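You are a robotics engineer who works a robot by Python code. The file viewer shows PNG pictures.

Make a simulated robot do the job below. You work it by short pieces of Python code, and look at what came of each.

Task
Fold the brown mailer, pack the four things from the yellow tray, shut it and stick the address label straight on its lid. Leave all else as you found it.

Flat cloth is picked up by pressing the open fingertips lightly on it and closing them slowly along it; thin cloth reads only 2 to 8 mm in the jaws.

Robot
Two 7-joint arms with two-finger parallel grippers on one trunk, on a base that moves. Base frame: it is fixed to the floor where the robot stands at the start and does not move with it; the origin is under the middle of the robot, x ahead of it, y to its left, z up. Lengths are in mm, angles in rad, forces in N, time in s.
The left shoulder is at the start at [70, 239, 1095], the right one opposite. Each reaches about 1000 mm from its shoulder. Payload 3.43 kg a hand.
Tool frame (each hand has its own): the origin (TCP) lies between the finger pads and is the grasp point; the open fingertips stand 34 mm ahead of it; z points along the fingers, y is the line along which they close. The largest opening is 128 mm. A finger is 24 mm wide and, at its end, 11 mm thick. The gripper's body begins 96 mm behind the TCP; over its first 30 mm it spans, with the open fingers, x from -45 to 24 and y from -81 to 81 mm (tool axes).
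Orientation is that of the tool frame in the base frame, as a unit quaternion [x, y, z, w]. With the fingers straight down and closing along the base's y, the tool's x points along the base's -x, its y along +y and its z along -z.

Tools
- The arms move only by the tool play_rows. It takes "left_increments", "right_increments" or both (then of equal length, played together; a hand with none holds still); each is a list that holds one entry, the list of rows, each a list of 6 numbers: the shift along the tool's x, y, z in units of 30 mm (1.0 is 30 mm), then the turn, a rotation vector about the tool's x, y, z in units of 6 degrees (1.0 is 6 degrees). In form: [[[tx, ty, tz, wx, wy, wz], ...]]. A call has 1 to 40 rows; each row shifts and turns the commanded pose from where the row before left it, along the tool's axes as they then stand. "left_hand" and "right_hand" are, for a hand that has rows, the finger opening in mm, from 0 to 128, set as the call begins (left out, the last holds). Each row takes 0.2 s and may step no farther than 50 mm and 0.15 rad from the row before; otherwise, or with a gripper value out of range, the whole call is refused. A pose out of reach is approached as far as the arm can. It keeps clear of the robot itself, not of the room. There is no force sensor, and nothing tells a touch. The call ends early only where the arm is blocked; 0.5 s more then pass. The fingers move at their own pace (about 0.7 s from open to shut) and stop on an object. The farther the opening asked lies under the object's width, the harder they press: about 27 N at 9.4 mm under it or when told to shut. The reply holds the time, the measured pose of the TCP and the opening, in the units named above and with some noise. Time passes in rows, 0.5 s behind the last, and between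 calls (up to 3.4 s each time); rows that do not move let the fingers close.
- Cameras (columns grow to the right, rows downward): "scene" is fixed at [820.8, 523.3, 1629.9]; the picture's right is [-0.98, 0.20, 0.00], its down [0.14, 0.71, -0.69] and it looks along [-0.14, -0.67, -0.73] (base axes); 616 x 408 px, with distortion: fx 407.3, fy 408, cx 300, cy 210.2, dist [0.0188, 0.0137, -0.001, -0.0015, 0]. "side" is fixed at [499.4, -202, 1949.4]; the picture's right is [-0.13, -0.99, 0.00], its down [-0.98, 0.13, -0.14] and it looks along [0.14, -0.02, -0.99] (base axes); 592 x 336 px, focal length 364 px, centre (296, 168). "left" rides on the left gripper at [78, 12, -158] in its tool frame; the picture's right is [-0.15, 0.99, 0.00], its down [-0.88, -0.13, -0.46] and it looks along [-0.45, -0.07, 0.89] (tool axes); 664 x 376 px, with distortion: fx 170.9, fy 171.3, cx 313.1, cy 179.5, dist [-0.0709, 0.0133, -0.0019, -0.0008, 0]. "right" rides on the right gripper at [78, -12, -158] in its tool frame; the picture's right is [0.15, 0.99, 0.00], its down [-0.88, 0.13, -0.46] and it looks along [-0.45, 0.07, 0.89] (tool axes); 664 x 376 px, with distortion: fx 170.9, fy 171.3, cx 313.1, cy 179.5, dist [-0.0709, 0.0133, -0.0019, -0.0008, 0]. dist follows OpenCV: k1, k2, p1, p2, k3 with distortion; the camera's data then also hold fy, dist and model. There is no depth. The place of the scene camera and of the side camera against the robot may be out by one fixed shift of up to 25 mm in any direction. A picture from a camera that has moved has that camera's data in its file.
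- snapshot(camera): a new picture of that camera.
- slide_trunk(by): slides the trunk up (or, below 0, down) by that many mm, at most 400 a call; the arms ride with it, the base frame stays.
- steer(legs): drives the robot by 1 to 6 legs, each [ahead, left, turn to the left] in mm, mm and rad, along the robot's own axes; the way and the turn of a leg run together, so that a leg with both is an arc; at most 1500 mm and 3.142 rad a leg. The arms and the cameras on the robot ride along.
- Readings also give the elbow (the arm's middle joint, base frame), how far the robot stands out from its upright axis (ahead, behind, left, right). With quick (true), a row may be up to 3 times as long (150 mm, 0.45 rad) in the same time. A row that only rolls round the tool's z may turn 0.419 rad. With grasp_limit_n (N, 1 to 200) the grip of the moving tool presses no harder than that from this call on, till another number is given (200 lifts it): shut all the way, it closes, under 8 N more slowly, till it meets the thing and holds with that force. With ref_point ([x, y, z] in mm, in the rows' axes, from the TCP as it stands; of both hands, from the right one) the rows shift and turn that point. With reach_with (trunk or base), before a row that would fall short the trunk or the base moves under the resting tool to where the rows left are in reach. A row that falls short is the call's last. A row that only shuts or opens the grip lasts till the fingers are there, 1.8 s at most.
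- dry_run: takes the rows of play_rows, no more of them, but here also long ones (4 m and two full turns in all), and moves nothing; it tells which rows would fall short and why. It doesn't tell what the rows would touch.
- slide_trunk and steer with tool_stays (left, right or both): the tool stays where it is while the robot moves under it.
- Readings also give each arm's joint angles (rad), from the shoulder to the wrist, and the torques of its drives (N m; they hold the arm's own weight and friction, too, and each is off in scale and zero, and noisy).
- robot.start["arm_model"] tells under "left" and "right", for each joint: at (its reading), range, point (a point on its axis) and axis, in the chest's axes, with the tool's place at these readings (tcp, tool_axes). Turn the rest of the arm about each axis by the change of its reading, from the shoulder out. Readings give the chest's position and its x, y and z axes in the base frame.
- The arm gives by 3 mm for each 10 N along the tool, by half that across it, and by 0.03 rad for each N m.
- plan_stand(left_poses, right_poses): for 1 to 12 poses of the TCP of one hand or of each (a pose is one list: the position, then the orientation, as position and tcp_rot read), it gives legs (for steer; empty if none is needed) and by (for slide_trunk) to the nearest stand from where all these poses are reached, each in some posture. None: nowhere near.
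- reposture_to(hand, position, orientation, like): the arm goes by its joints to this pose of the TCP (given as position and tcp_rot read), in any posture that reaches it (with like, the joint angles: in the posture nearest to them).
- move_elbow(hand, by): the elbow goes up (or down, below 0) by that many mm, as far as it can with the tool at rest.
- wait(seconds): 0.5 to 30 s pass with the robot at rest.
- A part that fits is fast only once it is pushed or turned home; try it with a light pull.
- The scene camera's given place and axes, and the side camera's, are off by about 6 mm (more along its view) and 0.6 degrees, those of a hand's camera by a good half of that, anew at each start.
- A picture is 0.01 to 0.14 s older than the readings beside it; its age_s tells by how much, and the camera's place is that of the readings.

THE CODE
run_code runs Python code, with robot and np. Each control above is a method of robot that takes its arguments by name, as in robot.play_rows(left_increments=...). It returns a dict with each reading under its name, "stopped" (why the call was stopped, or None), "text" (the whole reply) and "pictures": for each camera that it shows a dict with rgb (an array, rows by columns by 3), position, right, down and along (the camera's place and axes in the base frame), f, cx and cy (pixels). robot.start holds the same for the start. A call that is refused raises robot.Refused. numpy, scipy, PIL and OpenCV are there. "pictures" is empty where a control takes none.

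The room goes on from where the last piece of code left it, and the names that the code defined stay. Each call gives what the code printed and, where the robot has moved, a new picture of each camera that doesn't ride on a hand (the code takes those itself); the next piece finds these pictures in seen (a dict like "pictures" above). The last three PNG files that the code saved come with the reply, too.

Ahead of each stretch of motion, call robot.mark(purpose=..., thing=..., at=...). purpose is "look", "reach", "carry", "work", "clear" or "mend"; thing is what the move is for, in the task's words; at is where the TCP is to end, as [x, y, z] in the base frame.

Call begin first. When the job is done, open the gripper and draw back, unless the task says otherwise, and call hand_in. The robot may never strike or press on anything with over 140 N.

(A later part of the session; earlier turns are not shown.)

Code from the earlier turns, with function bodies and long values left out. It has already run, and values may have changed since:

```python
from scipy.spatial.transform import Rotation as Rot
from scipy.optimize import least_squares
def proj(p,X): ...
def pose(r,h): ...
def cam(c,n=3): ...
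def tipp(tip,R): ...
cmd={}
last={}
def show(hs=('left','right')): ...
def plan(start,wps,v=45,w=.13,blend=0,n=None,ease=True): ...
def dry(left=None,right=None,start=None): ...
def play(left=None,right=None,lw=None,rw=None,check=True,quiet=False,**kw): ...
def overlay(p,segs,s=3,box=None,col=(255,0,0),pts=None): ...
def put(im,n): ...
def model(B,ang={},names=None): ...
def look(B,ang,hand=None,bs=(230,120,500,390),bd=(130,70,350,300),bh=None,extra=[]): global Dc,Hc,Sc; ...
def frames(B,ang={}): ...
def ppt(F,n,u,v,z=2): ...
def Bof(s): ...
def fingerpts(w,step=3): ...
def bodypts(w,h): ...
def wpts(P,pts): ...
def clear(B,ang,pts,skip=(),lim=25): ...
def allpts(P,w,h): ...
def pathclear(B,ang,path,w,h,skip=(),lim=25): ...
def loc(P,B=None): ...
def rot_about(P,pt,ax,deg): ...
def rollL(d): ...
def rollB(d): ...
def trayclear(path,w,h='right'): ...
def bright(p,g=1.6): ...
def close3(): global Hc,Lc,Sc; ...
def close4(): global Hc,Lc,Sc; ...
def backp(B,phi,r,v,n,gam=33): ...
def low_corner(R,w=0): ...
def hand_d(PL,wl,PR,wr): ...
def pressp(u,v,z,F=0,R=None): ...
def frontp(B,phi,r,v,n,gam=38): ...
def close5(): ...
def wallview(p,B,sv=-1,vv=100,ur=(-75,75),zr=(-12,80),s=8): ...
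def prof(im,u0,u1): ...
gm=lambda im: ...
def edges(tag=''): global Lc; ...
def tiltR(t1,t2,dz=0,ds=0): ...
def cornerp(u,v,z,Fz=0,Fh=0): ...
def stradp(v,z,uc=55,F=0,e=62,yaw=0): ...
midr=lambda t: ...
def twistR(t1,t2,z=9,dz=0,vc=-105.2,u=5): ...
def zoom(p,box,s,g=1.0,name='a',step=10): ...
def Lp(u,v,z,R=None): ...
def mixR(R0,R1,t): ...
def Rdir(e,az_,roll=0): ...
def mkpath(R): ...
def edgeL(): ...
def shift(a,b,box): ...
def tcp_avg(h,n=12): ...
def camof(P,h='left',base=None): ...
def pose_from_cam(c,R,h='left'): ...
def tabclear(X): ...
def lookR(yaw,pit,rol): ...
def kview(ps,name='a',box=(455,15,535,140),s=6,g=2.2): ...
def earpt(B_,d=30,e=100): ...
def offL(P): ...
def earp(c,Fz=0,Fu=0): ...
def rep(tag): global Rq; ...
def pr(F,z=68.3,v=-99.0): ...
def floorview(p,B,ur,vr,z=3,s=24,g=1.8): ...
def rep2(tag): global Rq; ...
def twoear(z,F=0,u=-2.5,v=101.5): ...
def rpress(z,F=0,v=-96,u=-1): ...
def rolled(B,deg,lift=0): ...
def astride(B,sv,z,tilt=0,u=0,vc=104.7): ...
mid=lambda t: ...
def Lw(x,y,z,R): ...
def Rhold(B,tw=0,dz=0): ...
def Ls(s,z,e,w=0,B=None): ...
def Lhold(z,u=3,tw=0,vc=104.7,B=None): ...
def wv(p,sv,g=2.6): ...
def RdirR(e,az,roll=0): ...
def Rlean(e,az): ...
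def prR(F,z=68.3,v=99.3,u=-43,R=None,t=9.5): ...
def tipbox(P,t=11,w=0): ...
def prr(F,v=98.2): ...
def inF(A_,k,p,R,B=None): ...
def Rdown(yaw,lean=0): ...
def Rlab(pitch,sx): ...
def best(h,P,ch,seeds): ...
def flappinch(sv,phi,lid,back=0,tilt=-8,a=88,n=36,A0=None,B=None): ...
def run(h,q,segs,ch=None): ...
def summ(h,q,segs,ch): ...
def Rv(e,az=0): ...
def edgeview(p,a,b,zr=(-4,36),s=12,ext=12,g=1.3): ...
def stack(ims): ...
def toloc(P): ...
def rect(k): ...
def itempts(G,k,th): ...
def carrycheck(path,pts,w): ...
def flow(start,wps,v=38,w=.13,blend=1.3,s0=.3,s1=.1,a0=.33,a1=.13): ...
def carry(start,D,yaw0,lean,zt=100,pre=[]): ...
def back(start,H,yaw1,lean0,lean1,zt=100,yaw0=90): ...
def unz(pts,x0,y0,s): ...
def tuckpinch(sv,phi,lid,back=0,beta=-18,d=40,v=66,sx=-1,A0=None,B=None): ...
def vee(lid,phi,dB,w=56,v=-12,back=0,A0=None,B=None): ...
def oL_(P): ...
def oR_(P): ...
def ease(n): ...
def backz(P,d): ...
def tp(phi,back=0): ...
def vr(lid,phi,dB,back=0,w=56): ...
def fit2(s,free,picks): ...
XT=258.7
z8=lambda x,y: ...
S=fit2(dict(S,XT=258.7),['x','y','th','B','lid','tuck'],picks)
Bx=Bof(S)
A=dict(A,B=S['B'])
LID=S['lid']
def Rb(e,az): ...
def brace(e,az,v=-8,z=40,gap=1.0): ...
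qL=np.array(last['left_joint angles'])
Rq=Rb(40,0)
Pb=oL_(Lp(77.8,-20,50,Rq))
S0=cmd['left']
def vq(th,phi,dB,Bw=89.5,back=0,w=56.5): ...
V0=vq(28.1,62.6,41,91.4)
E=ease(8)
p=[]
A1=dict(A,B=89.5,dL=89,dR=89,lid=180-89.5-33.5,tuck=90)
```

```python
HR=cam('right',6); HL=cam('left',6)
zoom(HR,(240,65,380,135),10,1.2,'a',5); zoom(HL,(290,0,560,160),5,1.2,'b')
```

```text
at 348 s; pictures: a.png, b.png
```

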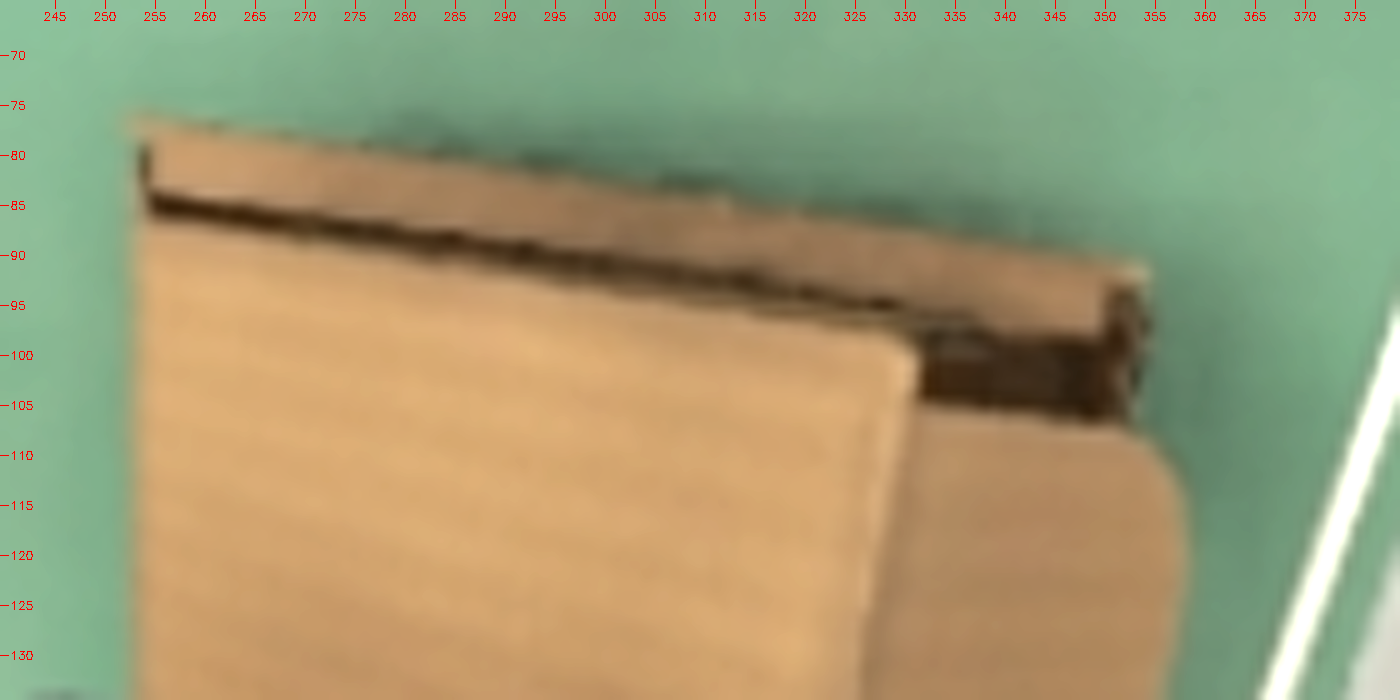

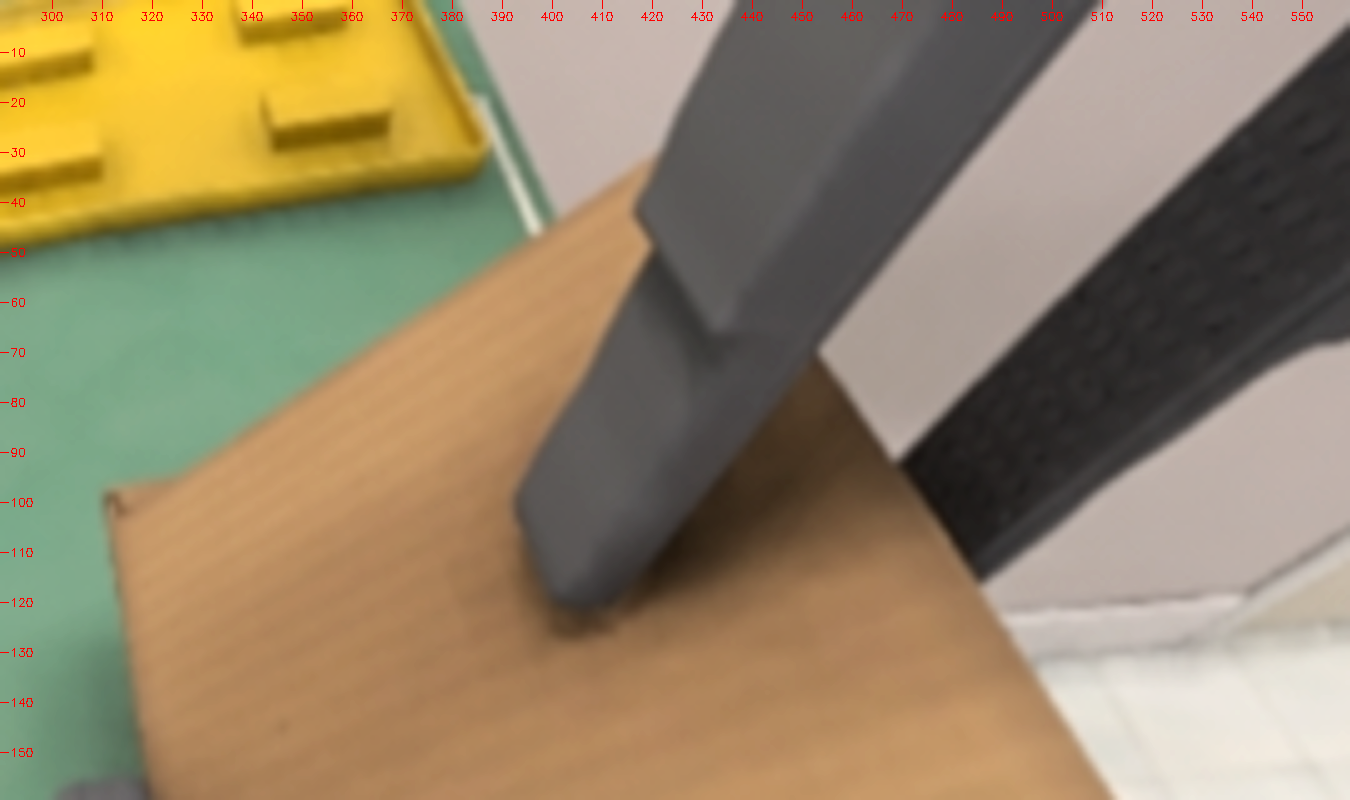

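```python
def linefit(s,free,picks,lines):
    def r(x):
        t=dict(s); t.update(zip(free,x)); F=frames(Bof(t),t)
        X=lambda a:(t['XT']+float(a[1:]) if isinstance(a,str) else a)
        o=[proj(p,ppt(F,k,X(a),b,.2))[0]-uv for p,(k,a,b),uv in picks]
        for p,(k,a0,b0,a1,b1),uv in lines:
            U=proj(p,np.linspace(ppt(F,k,X(a0),b0,.2),ppt(F,k,X(a1),b1,.2),120)); i=min(118,np.linalg.norm(U-uv,axis=1).argmin()); d=U[i+1]-U[i]; d/=np.linalg.norm(d); e=np.array(uv)-U[i]; o.append([d[0]*e[1]-d[1]*e[0]])
        return np.concatenate(o)
    o=least_squares(r,[s.get(k,0) for k in free],loss='soft_l1',diff_step=1e-4,x_scale=1.); t=dict(s); t.update({k:round(float(v),1) for k,v in zip(free,o.x)})
    print({k:t[k] for k in free},'theta',round(180-t['B']-t['lid'],1),'\nres',np.round(o.fun,1).tolist()); return t
def fingers(S_,w=57):
    F_=frames(Bof(S_),S_); PRm=pose(last,'right')
    for sy,k in ((1,'tuck'),(-1,'lid')):
        X=wpts(PRm,np.array([[0,sy*w/2,34.]]))[0]; print(k,np.round((np.linalg.inv(F_[k])@np.r_[X,1])[:3]-[S_['XT'],0,0],1))
    print('tuck edge',np.round((ppt(F_,'tuck',316,0,0)-Bof(S_)[0])@Bof(S_)[1],1),'wall top',np.round((ppt(F_,'F',-129.5,0,3.2)-Bof(S_)[0])@Bof(S_)[1],1))
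picks=[(HR,('lid','X+1',-98),(331.5,98.8)),(HR,('tuck','X+0',-92.5),(331,104.8)),(HR,('lid',129,-97.5),(253.3,86.3)),(HR,('oR',66.5,-172.5),(252.3,76.3)),(HR,('oR',-66.5,-172.5),(354.3,90.8)),(HL,('lid',129,-97),(313,103))]
lines=[(HR,('tuck',316,-75,316,75),(358,123)),(HR,('tuck',316,-75,316,75),(356,135)),(HL,('lid',130,-97,258,-97),(419,31.5)),(HL,('lid',130,-97,258,-97),(360,71)),(HL,('lid','X+1',-97,'X+1',97),(469,92)),(HL,('lid','X+1',-97,'X+1',97),(512,159)),(HL,('lid',129,-97,129,97),(320,159))]
S2=linefit(dict(S,B=90,lid=59,tuck=84),['x','y','th','B','lid','tuck'],picks,lines); fingers(S2)
```

```text
{'x': 566.8, 'y': -24.3, 'th': 3.9, 'B': 91.7, 'lid': 56.3, 'tuck': 86.2} theta 32.0 
res [-0.6, -0.6, -0.1, -0.1, 0.2, -0.8, 0.8, -1.2, -0.6, 0.4, -0.4, 2.0, 0.5, -0.5, -0.7, -1.0, 0.2, 0.3, -0.1]
tuck [ 36.4 -24.8  -0.4]
lid [-38.1 -24.4  -0.2]
tuck edge [-79.8  -0.   87.5] wall top [-67.1  -0.   64.6]
at 348 s; pictures: none, as the robot has not moved
```

```python
Bx=Bof(S2); A=dict(A,B=91.5); dR_=np.array([6.0,2.0,.8])
def vq(th,phi,dB,Bw=91.5,back=0,w=57.2): return oR_(vee(180-Bw-th,phi,dB,w=w,v=-24.5,back=back,A0=dict(A,B=Bw)))
V0=vq(32,86.2,36.4); print(toloc(V0),toloc(cmd['right']),np.degrees(Rot.from_matrix(V0[1].T@cmd['right'][1]).as_rotvec()).round(1))
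E=ease(7); p=[]
for t in E:
    P=vq(32-2.5*t**3,86.2+23*t,36.4-3.4*t); k=max(0,1-2.5*t)
    p.append((P[0]+k*(cmd['right'][0]-V0[0]),mixR(P[1],P[1]@V0[1].T@cmd['right'][1],k)))
print([toloc(P).tolist() for P in p],hand_d(pose(last,'left'),0,p[-1],57))
robot.mark(purpose='work',thing='brown mailer: tuck flap',at=p[-1][0].round().tolist())
play(right=p); show(['left'])
A1=dict(A,dL=89,dR=89,lid=180-91.5-29.5,tuck=109)
HR=cam('right',6); HL=cam('left',6)
put(overlay(HR,[model(Bx,A1)[k] for k in ('F','lid','tuck','oR')],7,(230,50,400,190)),'a'); zoom(HR,(290,70,390,170),12,1.5,'b',5); put(overlay(HL,[model(Bx,A1)[k] for k in ('lid',)],4,(290,0,560,160)),'c')
```

```text
[-32.9 -22.9 109.8] [-33.1 -22.8 110.5] [ 0.9 -0.   0. ]
[[-32.2, -22.8, 109.9], [-30.2, -22.9, 108.6], [-27.4, -22.9, 106.7], [-24.8, -22.9, 104.9], [-22.5, -22.9, 102.6], [-21.1, -22.9, 100.8], [-20.4, -22.9, 99.8]] (np.float64(46.9), array([61.,  5., 89.]))
right tip [542.55 -50.57 949.38] err [-5.36 -2.01  0.92] rot [-0.06  0.11  0.4 ] w 57.3 q [ 1.74  0.49 -2.14  1.76  1.52 -1.02 -0.38] elb [375.6, -315.5, 1379.4]
t 349.7 chest [-76.9, 101.6, 1336.8]
left tip [645.99 -40.8  899.55] err [0.49 1.58 2.95] rot [ 0.21 -0.18  0.12] w 0.2 q [ 1.51  0.01 -2.45  0.95 -2.8  -0.56  1.28] elb [411.8, 324.8, 1284.1]
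t 349.7 chest [-76.9, 101.6, 1336.8]
at 350 s; pictures: scene, side, a.png, b.png, c.png
```

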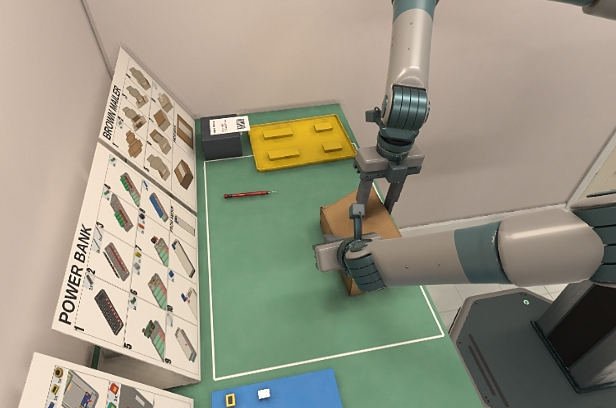

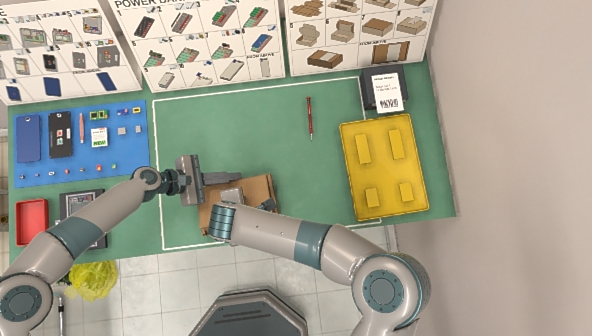

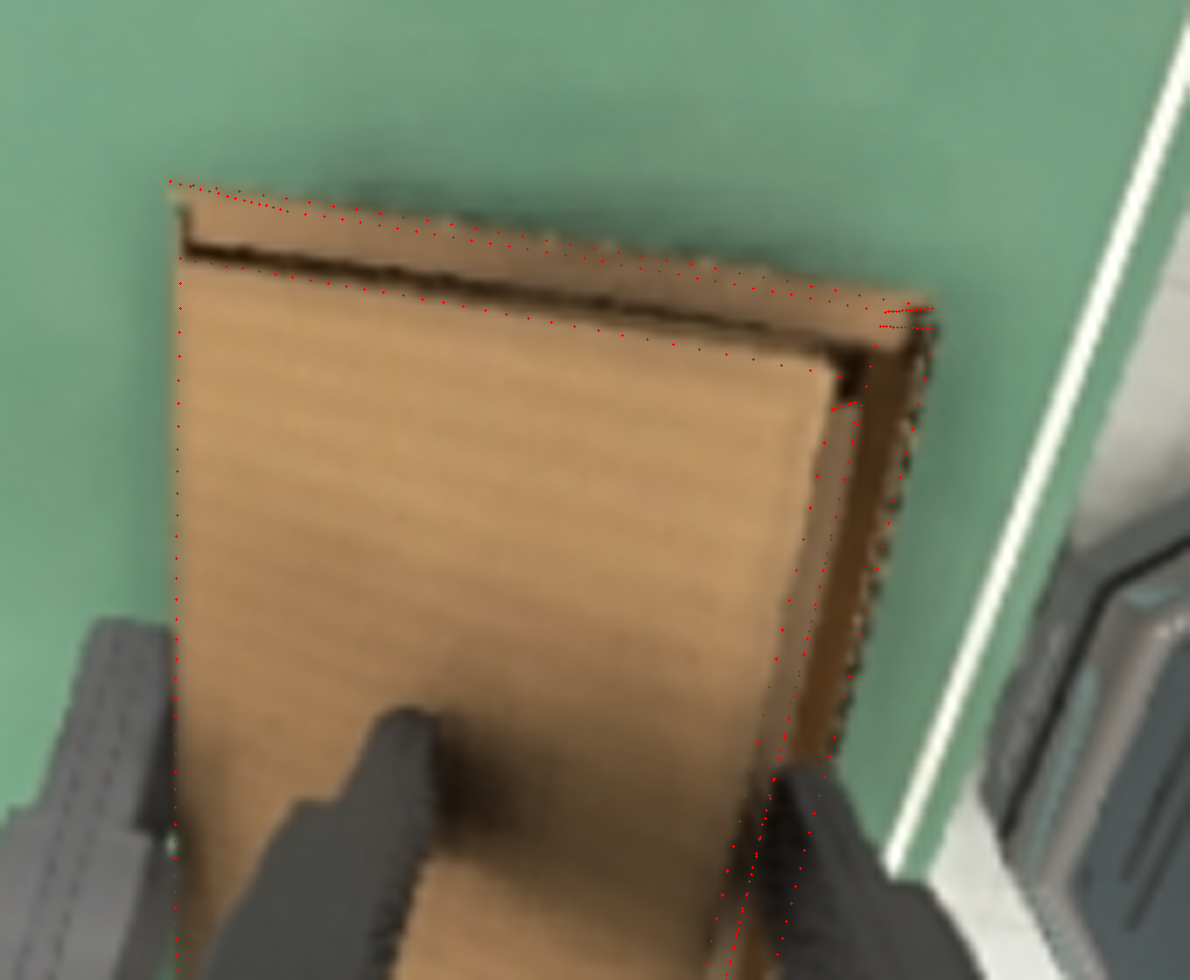

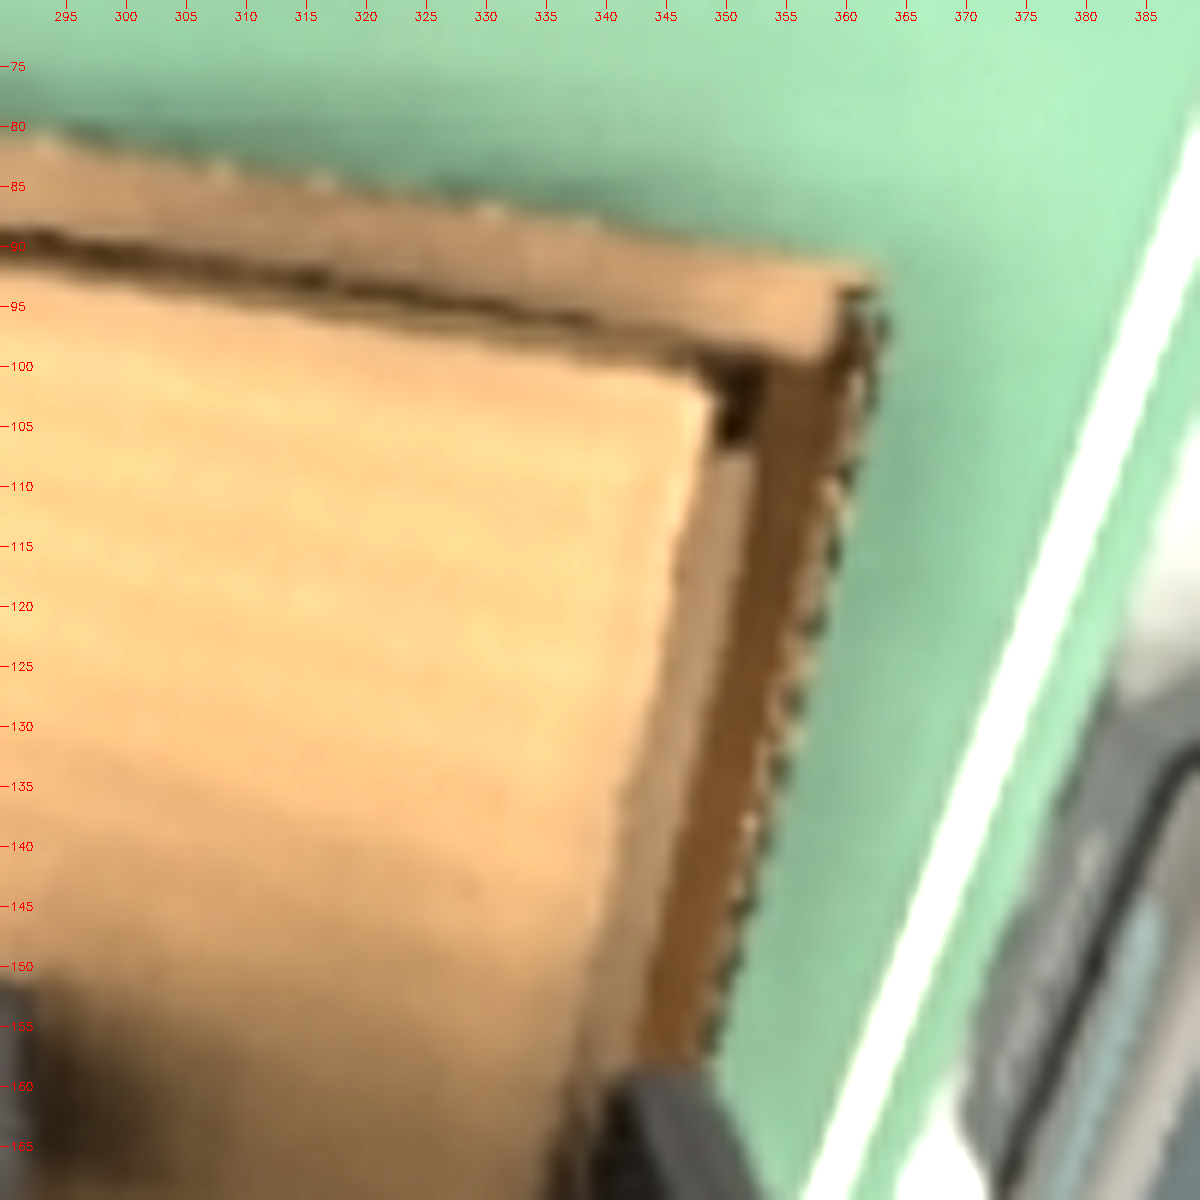

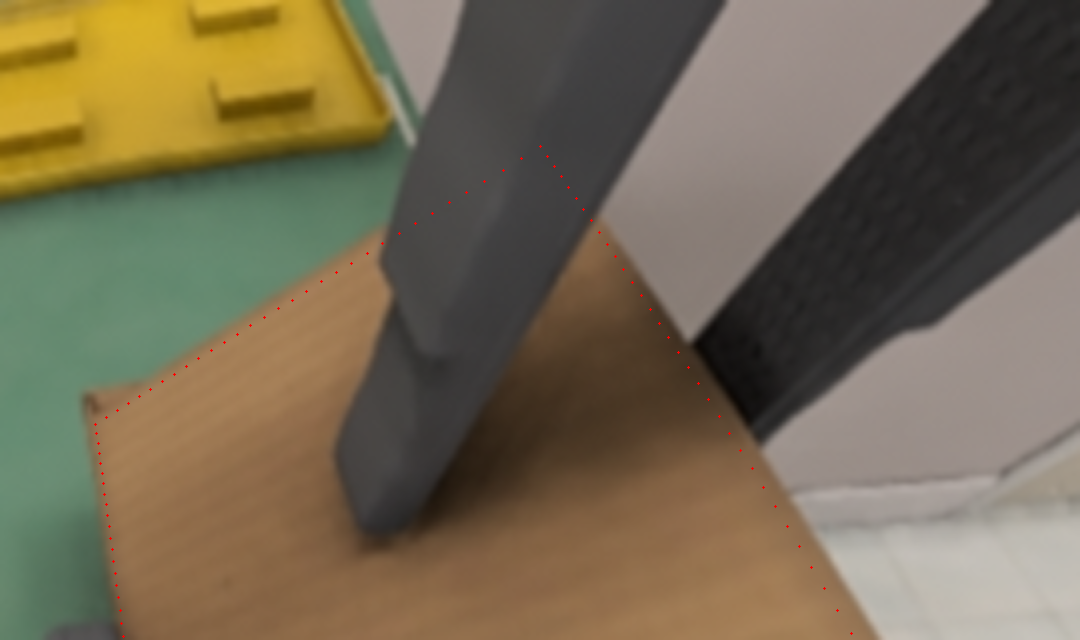

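```python
def aq(th,dA,e,dz=0,w=57.2,Bw=91):
    F=frames(Bx,dict(A,B=Bw,lid=180-Bw-th)); Pa=ppt(F,'lid',XT-dA,-24.5,.1)+[0,0,dz]
    R=Bx[1]@Rv(e); return oR_(tipp(Pa+R[:,1]*w/2,R))
V2=vq(20,105,31); e2=np.degrees(np.arcsin(-V2[1][2,2])); print(e2,np.round(Rv(80)[:,1],2))
wps=[vq(25,108,32),V2,aq(16,43,77),aq(9,40,77),aq(0,40,77,-.5)]
p=flow(cmd['right'],wps,v=7,w=.05,blend=1,s0=.3,s1=.3,a1=.3)
for P in p:
    X=(wpts(P,fingerpts(57.2,2))-Bx[0])@Bx[1]; b=X[X[:,0]<toloc(P)[0]-15]; 
    print(toloc(P).tolist(),clear(Bx,A,wpts(P,fingerpts(57.2,2)),('lid','tuck','dL','dR'),lim=15),hand_d(pose(last,'left'),0,P,57)[0])
```

```text
76.13054230630344 [-0.98  0.   -0.17]
[-21.4, -22.9, 97.4] {} 47.6
[-23.1, -22.9, 93.6] {} 48.7
[-25.3, -22.9, 88.9] {} 50.6
[-29.5, -22.9, 85.4] {'F': 11.5} 54.5
[-36.3, -22.9, 84.4] {'F': 12.1} 60.8
[-41.1, -22.9, 80.0] {'F': 9.0} 65.2
[-43.9, -22.9, 74.0] {'F': 4.3} 68.3
[-44.8, -22.9, 67.7] {'F': 4.1} 70.0
[-45.3, -22.9, 62.9] {'F': 4.7} 71.4
[-45.5, -22.9, 60.0] {'F': 5.1} 72.2
at 350 s; pictures: none, as the robot has not moved
```

```python
wps=[vq(25,108,32),V2,aq(17,38,77),aq(10,33,77),aq(0,33,77,-.5)]
p=flow(cmd['right'],wps,v=7,w=.05,blend=1,s0=.3,s1=.3,a1=.3)
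print([clear(Bx,A,wpts(P,fingerpts(57.2,2)),('lid','tuck','dL','dR'),lim=25).get('F') for P in p])
robot.mark(purpose='work',thing='brown mailer: lid',at=p[-1][0].round().tolist())
play(right=p+[p[-1]]); show(['left'])
A1=dict(A,B=91,dL=89,dR=89,lid=89,tuck=89)
HR=cam('right',6); HL=cam('left',6)
zoom(HR,(220,50,420,200),6,1.2,'a'); put(overlay(HL,[model(Bx,A1)[k] for k in ('lid','F','oR','iR')],4,(280,20,560,230)),'b')
print(np.round((wpts(pose(last,'right'),np.array([[0,-28.6,34.]]))-Bx[0])@Bx[1],1))
```

```text
[None, 23.3, 16.4, 12.0, 14.2, 15.0, 12.0, 10.8, 11.0, 11.7, 12.1]
right tip [515.63 -50.53 920.69] err [-0.41  0.25 12.01] rot [-0.13 -0.17  0.16] w 55.9 q [ 1.7   0.53 -2.16  1.94  1.2  -1.   -0.1 ] elb [367.0, -333.1, 1359.8]
t 352.3 chest [-77.8, 100.6, 1329.1]
left tip [644.02 -41.56 898.5 ] err [-1.21  0.88  1.85] rot [ 0.1   0.09 -0.27] w 0.2 q [ 1.52  0.02 -2.45  0.96 -2.8  -0.56  1.28] elb [415.0, 325.4, 1283.5]
t 352.3 chest [-77.8, 100.6, 1329.1]
[[-25.  -22.6  78.5]]
at 352 s; pictures: scene, side, a.png, b.png
```

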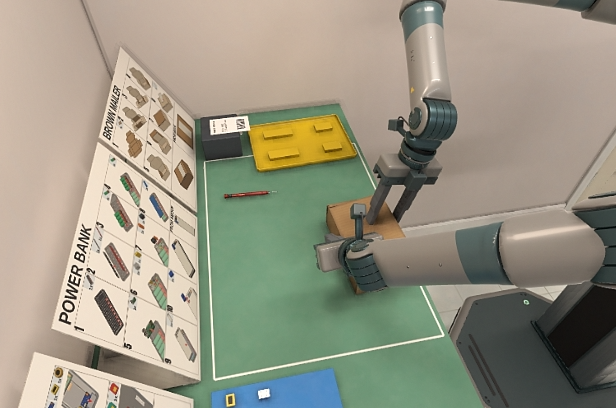

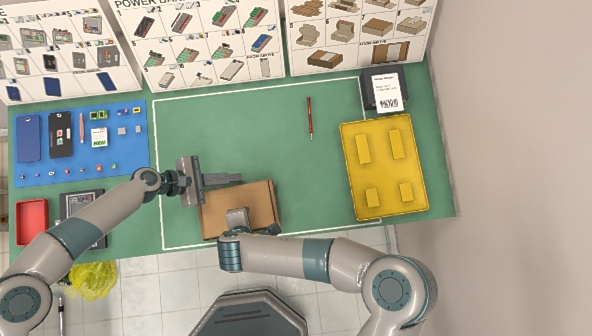

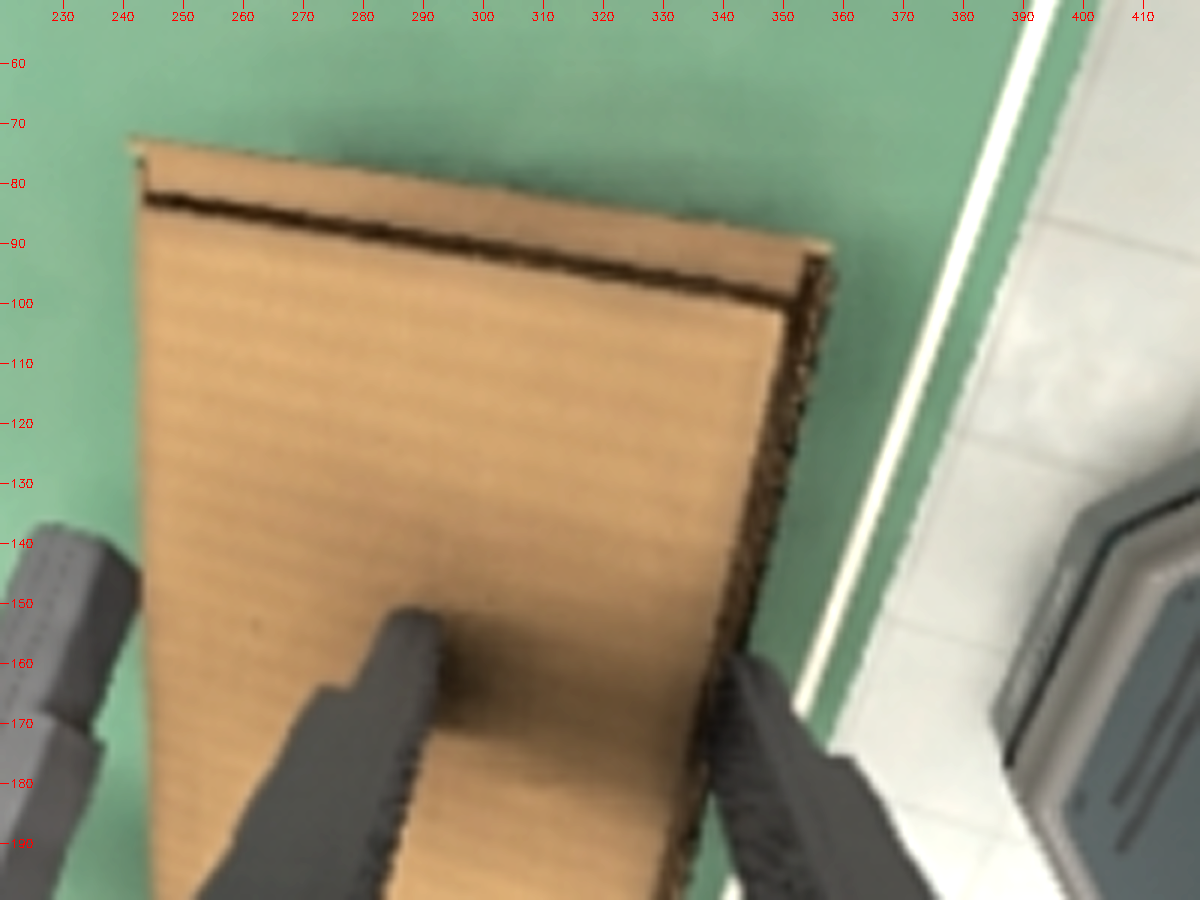

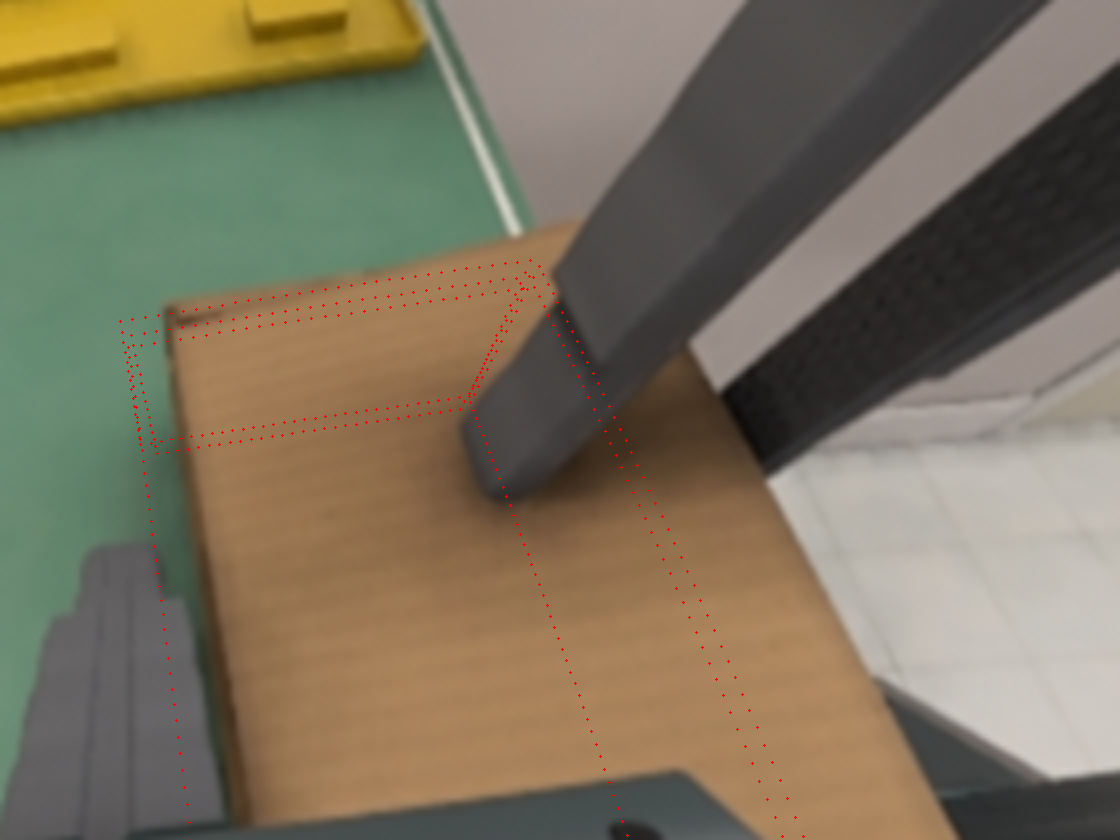

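```python
P0=cmd['right']; Pu=(P0[0]+[0,0,15],P0[1])
robot.mark(purpose='mend',thing='brown mailer: lid',at=Pu[0].round().tolist())
play(right=plan(P0,[Pu],n=2,ease=False),quiet=True)
play(right=[Pu],rw=82); show(['left'])
HR=cam('right',6); HL=cam('left',6); Dc=cam('side',6)
zoom(HR,(220,50,420,200),6,1.2,'a'); zoom(HL,(280,20,560,230),4,1.1,'b'); zoom(Dc,(185,165,295,255),10,1.1,'c')
```

```text
right tip [510.83 -52.54 923.87] err [-5.11 -1.85  0.21] rot [ 0.02 -0.    0.18] w 82.3 q [ 1.7   0.54 -2.16  1.96  1.21 -1.01 -0.09] elb [367.6, -337.1, 1359.4]
t 354.0 chest [-75.8, 99.5, 1328.6]
left tip [643.72 -40.86 896.8 ] err [-1.51  1.58  0.15] rot [ 0.1   0.09 -0.27] w 0.2 q [ 1.53  0.02 -2.45  0.97 -2.8  -0.56  1.28] elb [412.3, 327.1, 1287.1]
t 354.0 chest [-75.8, 99.5, 1328.6]
at 354 s; pictures: scene, side, a.png, b.png, c.png
```

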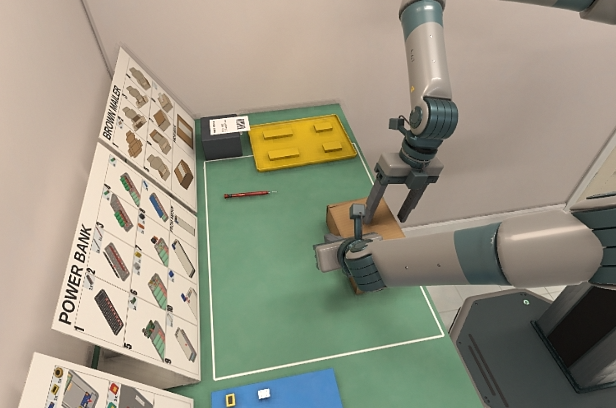

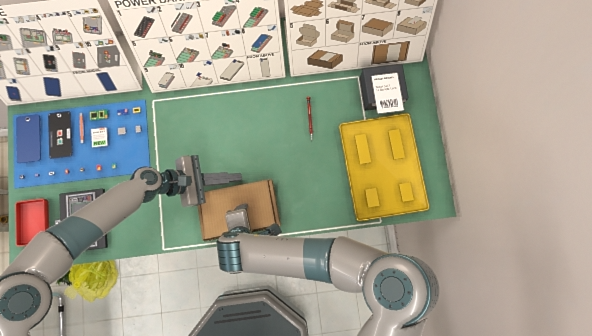

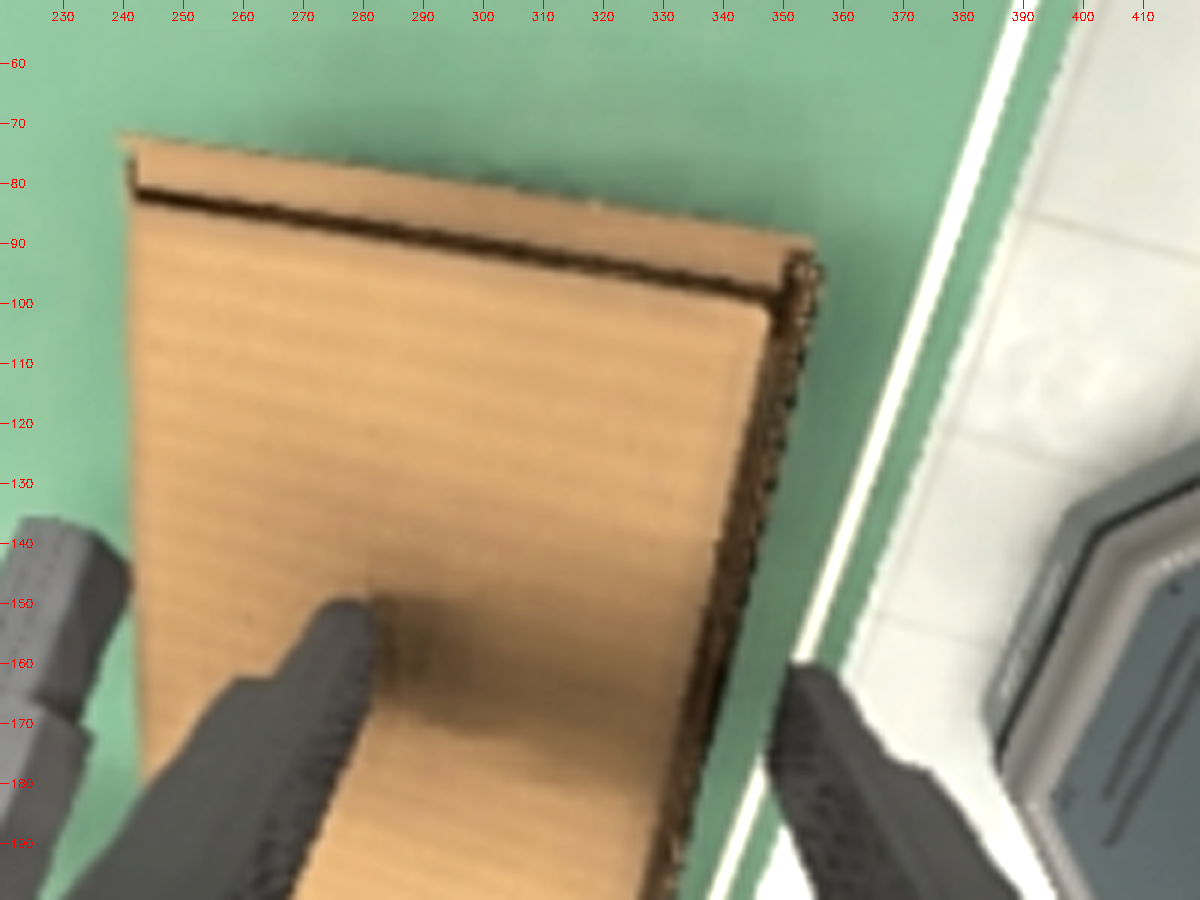

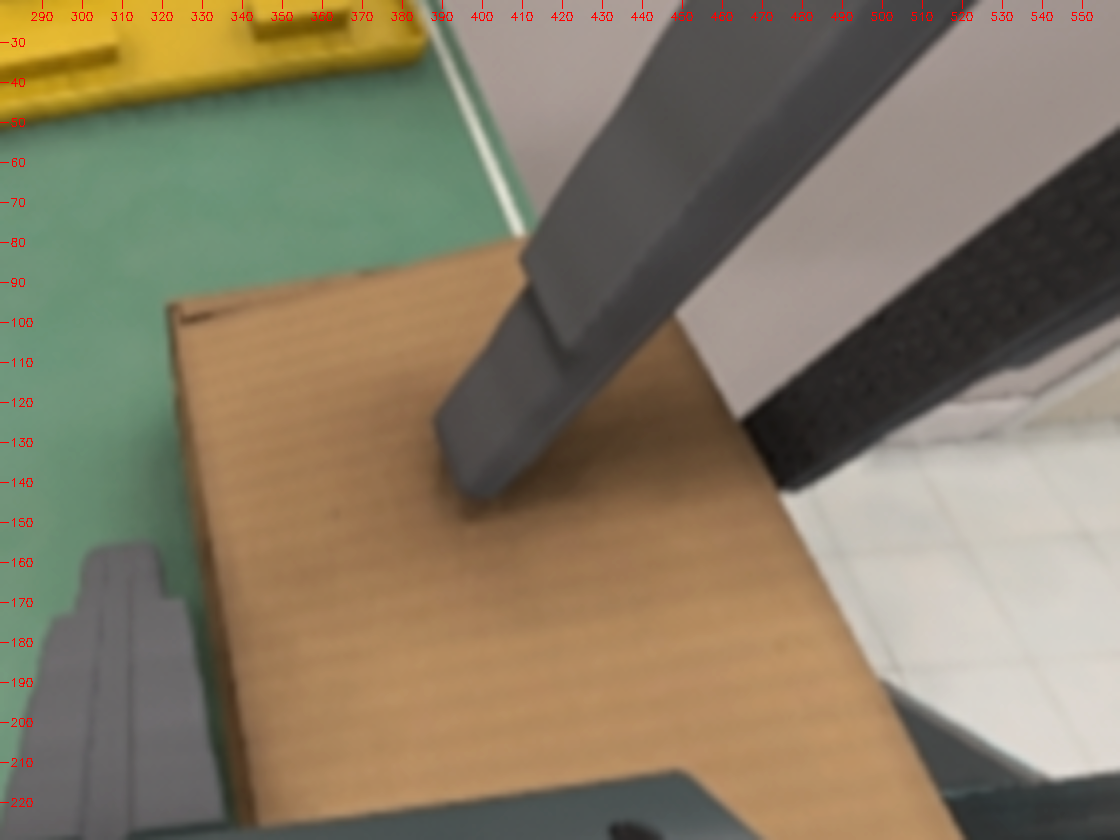

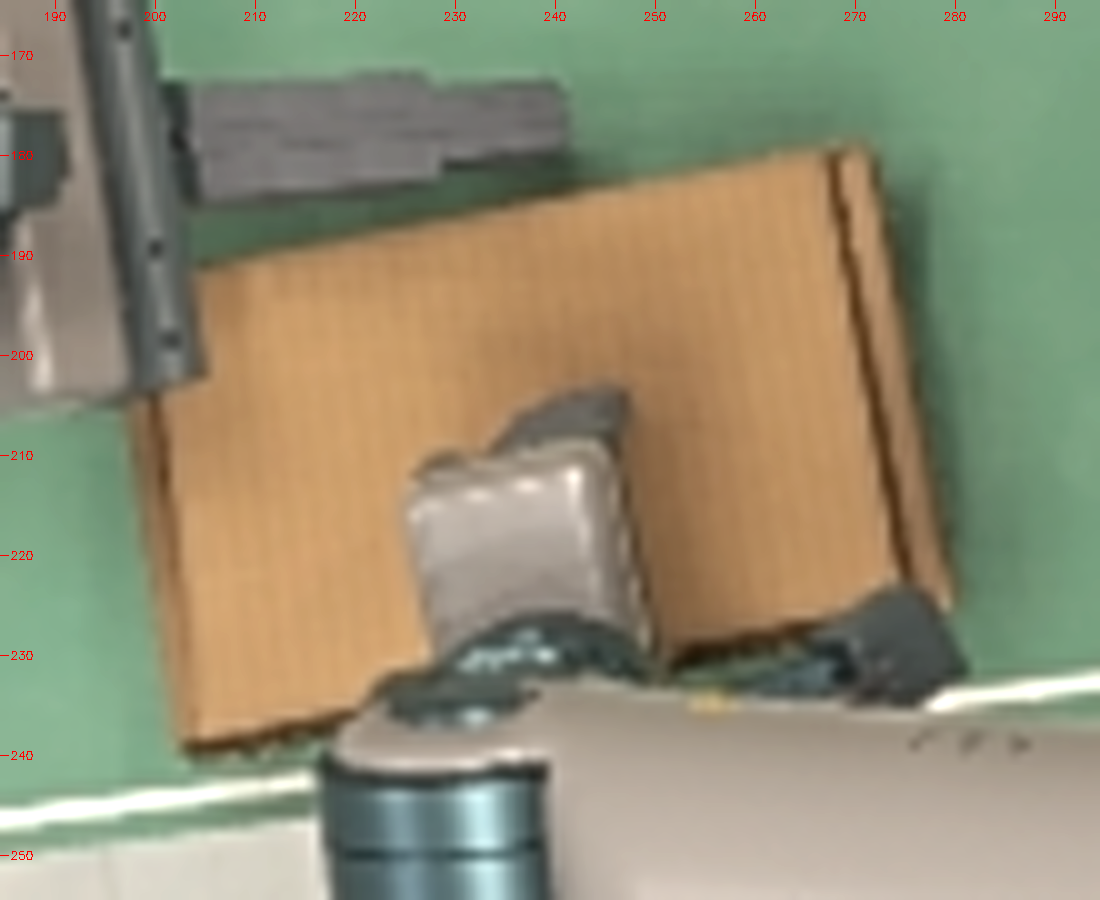

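```python
Pd=(Pu[0]+[0,0,-20.8],Pu[1])
robot.mark(purpose='work',thing='brown mailer: lid',at=Pd[0].round().tolist())
play(right=flow(Pu,[Pd],v=6,s0=.5,s1=.3,a1=.3)+[Pd]); show(['left'])
print(np.round((wpts(pose(last,'right'),np.array([[0,-41.1,34.]]))-Bx[0])@Bx[1],1))
HR=cam('right',6); HL=cam('left',6); Dc=cam('side',6); Sc=cam('scene',6)
zoom(HR,(220,40,420,200),6,1.2,'a'); zoom(HL,(280,20,560,230),4,1.1,'b')
```

```text
right tip [512.82 -51.05 905.19] err [-3.21 -0.35  2.31] rot [ 0.05 -0.16  0.02] w 82.2 q [ 1.66  0.53 -2.17  1.94  1.16 -1.   -0.08] elb [371.8, -334.3, 1344.1]
t 355.4 chest [-76.5, 99.3, 1328.6]
left tip [643.48 -41.07 896.72] err [-1.81  1.38  0.05] rot [ 0.06  0.04 -0.17] w 0.2 q [ 1.52  0.02 -2.45  0.97 -2.8  -0.56  1.28] elb [419.2, 332.0, 1285.1]
t 355.4 chest [-76.5, 99.3, 1328.6]
[[-15.7 -23.   65.9]]
at 355 s; pictures: scene, side, a.png, b.png
```

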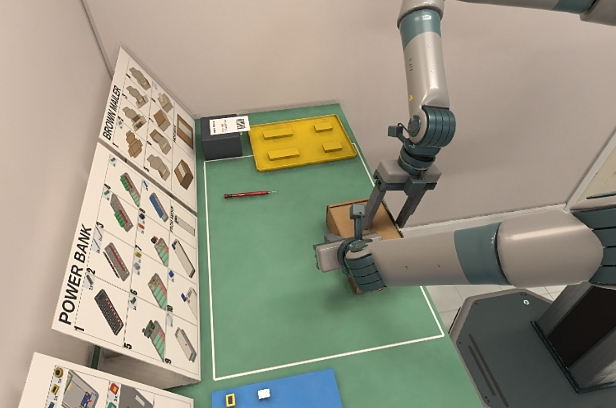

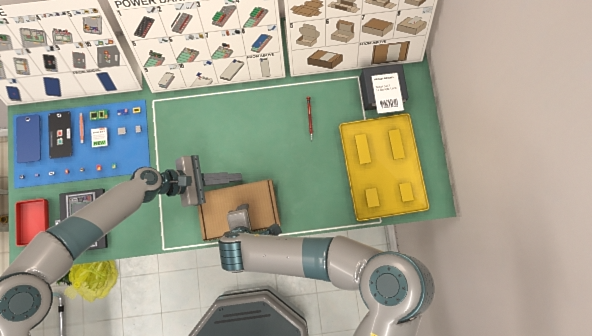

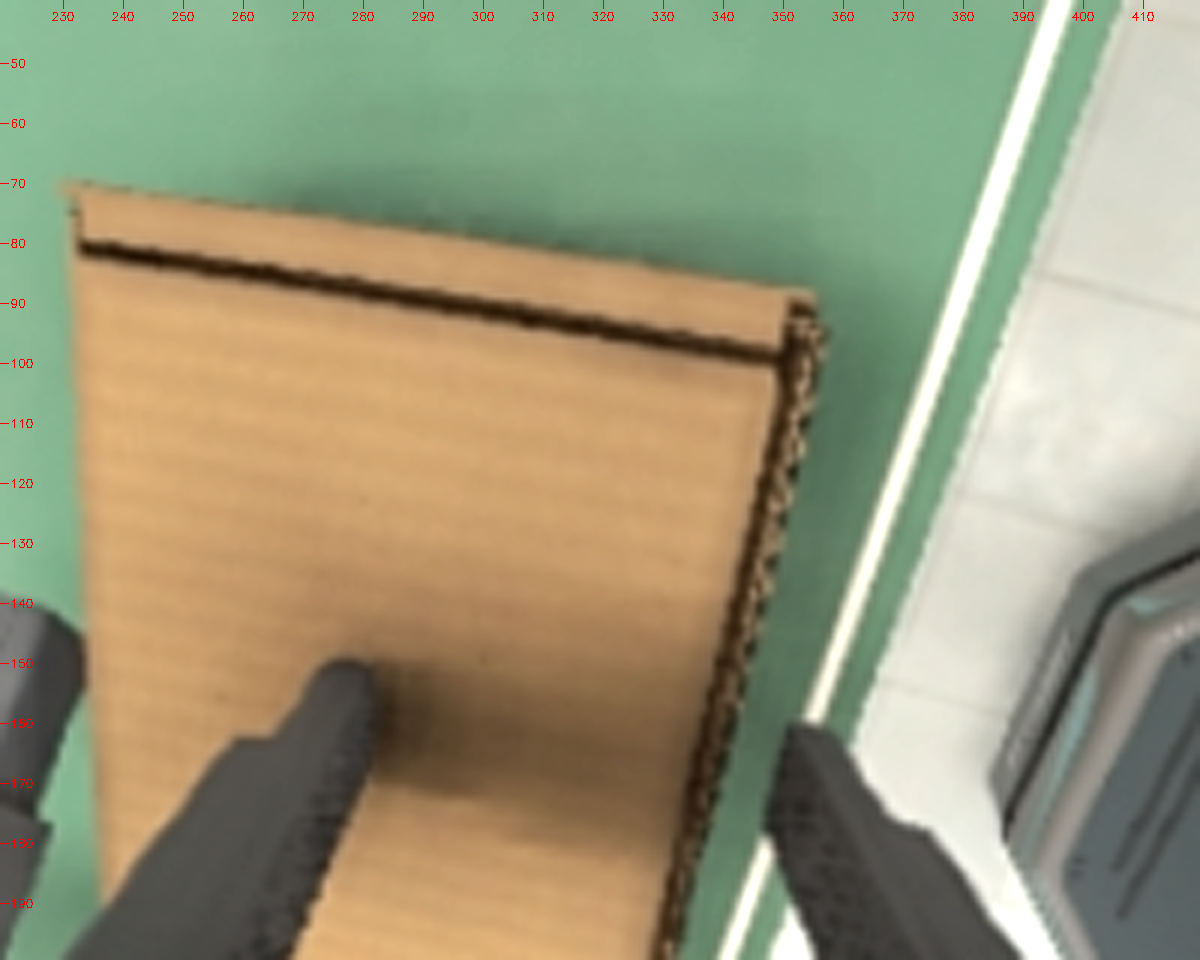

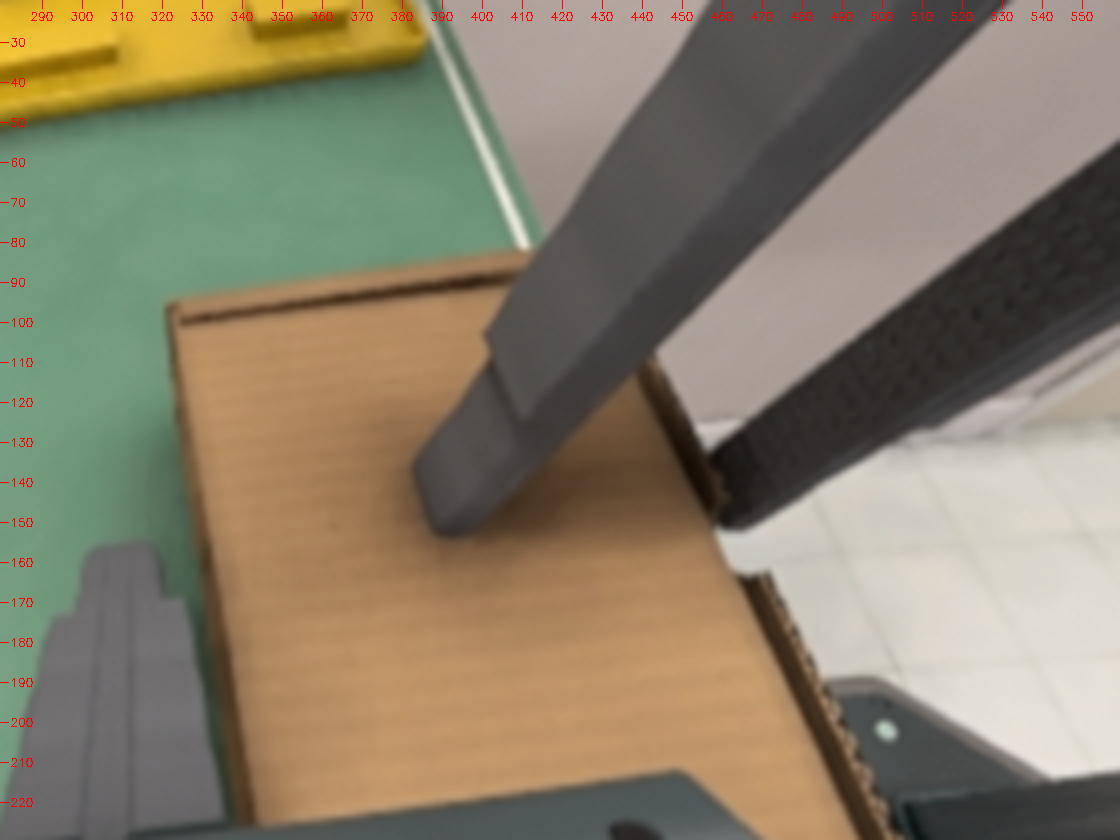

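```python
picks=[(HR,('lid','X+1',-98),(349,101.5)),(HR,('lid',129,-97.5),(232,82.5)),(HR,('oR',66.5,-172.5),(229.7,69.7)),(HR,('oR',-66.5,-172.5),(355.5,87.8)),(HL,('lid',129,-97),(324.5,100.5)),(Dc,('oR',66.5,-172.5),(271.8,178.8)),(Dc,('oL',-66.5,172.5),(201.8,240))]
lines=[(HL,('lid','X+1',-97,'X+1',97),(463,163)),(HL,('lid','X+1',-97,'X+1',97),(490,220)),(HL,('lid',129,-97,129,97),(344,225))]
S3=linefit(dict(S2,x=553,B=92,lid=88,tuck=86),['x','y','th','B'],picks,lines)
Bx=Bof(S3); AC=dict(A,B=S3['B'],lid=180-S3['B'],dL=89,dR=89,tuck=86)
LB=np.array([774.7,-499.6,74.3])
Hlb=Lw(752,-499,78,Rv(7)); st=cmd['right']
pR=flow(st,[(st[0]+[0,0,55],st[1]),Lw(600,-250,130,Rv(48)),Lw(700,-470,100,Rv(14)),Hlb],v=36,w=.12,s0=.15,s1=.2,a1=.25,blend=1.6)
print(len(pR),dry(right=pR),summ('right',np.array(last['right_joint angles']),[pR],last['chest position']),trayclear(pR,82),trayclear(pR[-6:],26),pathclear(Bx,AC,pR[3:],82,'right',lim=40))
Lst=Lp(35,85,125,Rb(42,0)); s0=cmd['left']
pL=flow(s0,[Lp(84,20,105,Rb(41,0)),Lst],v=22,s1=.2,a1=.25); print(len(pL),dry(left=pL),pathclear(Bx,AC,pL,0,'left',lim=40))
print(min(hand_d(pL[min(i,len(pL)-1)],0,pR[i],82)[0] for i in range(len(pR))))
```

```text
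{'x': 552.3, 'y': -24.7, 'th': 3.4, 'B': 93.0} theta -1.0 
res [3.2, 0.1, -0.2, -0.7, -0.4, -1.1, -0.8, 0.3, -0.1, 2.4, -1.6, -0.6, -1.1, -0.8, 0.8, 0.2, 0.1]
18 every row is in reach (array([ 0.71,  0.9 , -1.09,  0.92, -1.95, -0.36,  1.67]), '0.45/-523') 25.9 33.4 {'F': 31.0, 'eFR': 33.1, 'lid': 30.8, 'tuck': 31.2, 'dR': 32.2, 'oR': 30.1, 'iR': 30.1, 'table': 25.9}
10 every row is in reach {'B': 14.6, 'lid': 14.7}
66.1
at 355 s; pictures: scene, side
```

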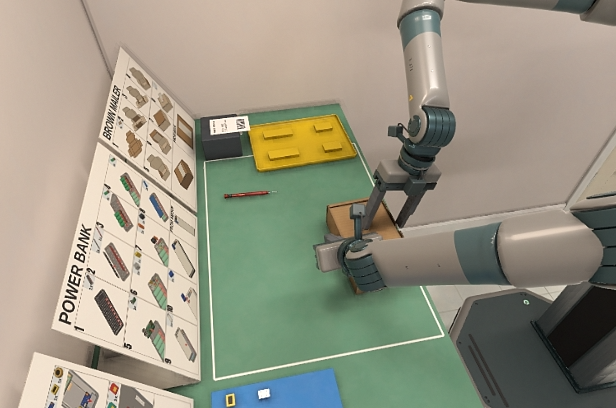

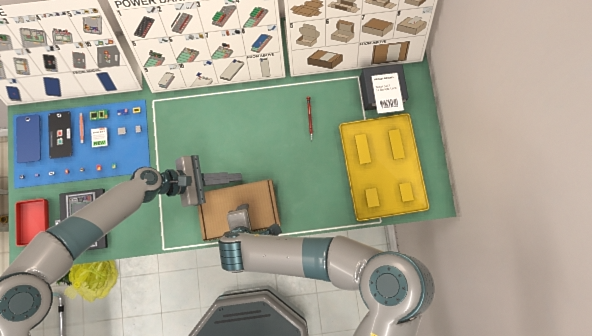

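```python
Pl=(st[0]+[6,-6,52],mixR(st[1],Rv(48),.08))
p1=flow(st,[(st[0]+[0,0,25],st[1]),Pl],v=22,s0=.3,s1=.5,a1=.3)
robot.mark(purpose='clear',thing='brown mailer: lid',at=Pl[0].round().tolist())
play(right=p1)
HR=cam('right',6); HL=cam('left',6)
zoom(HL,(280,20,560,230),4,1.1,'b')
```

```text
right tip [519.73 -57.49 954.43] err [-3.61 -0.85 -0.79] rot [ 0.01 -0.12  0.57] w 82.3 q [ 1.76  0.57 -2.15  2.    1.21 -1.03 -0.08] elb [361.1, -348.7, 1379.4]
t 356.6 chest [-75.4, 99.3, 1323.9]
at 357 s; pictures: scene, side, b.png
```

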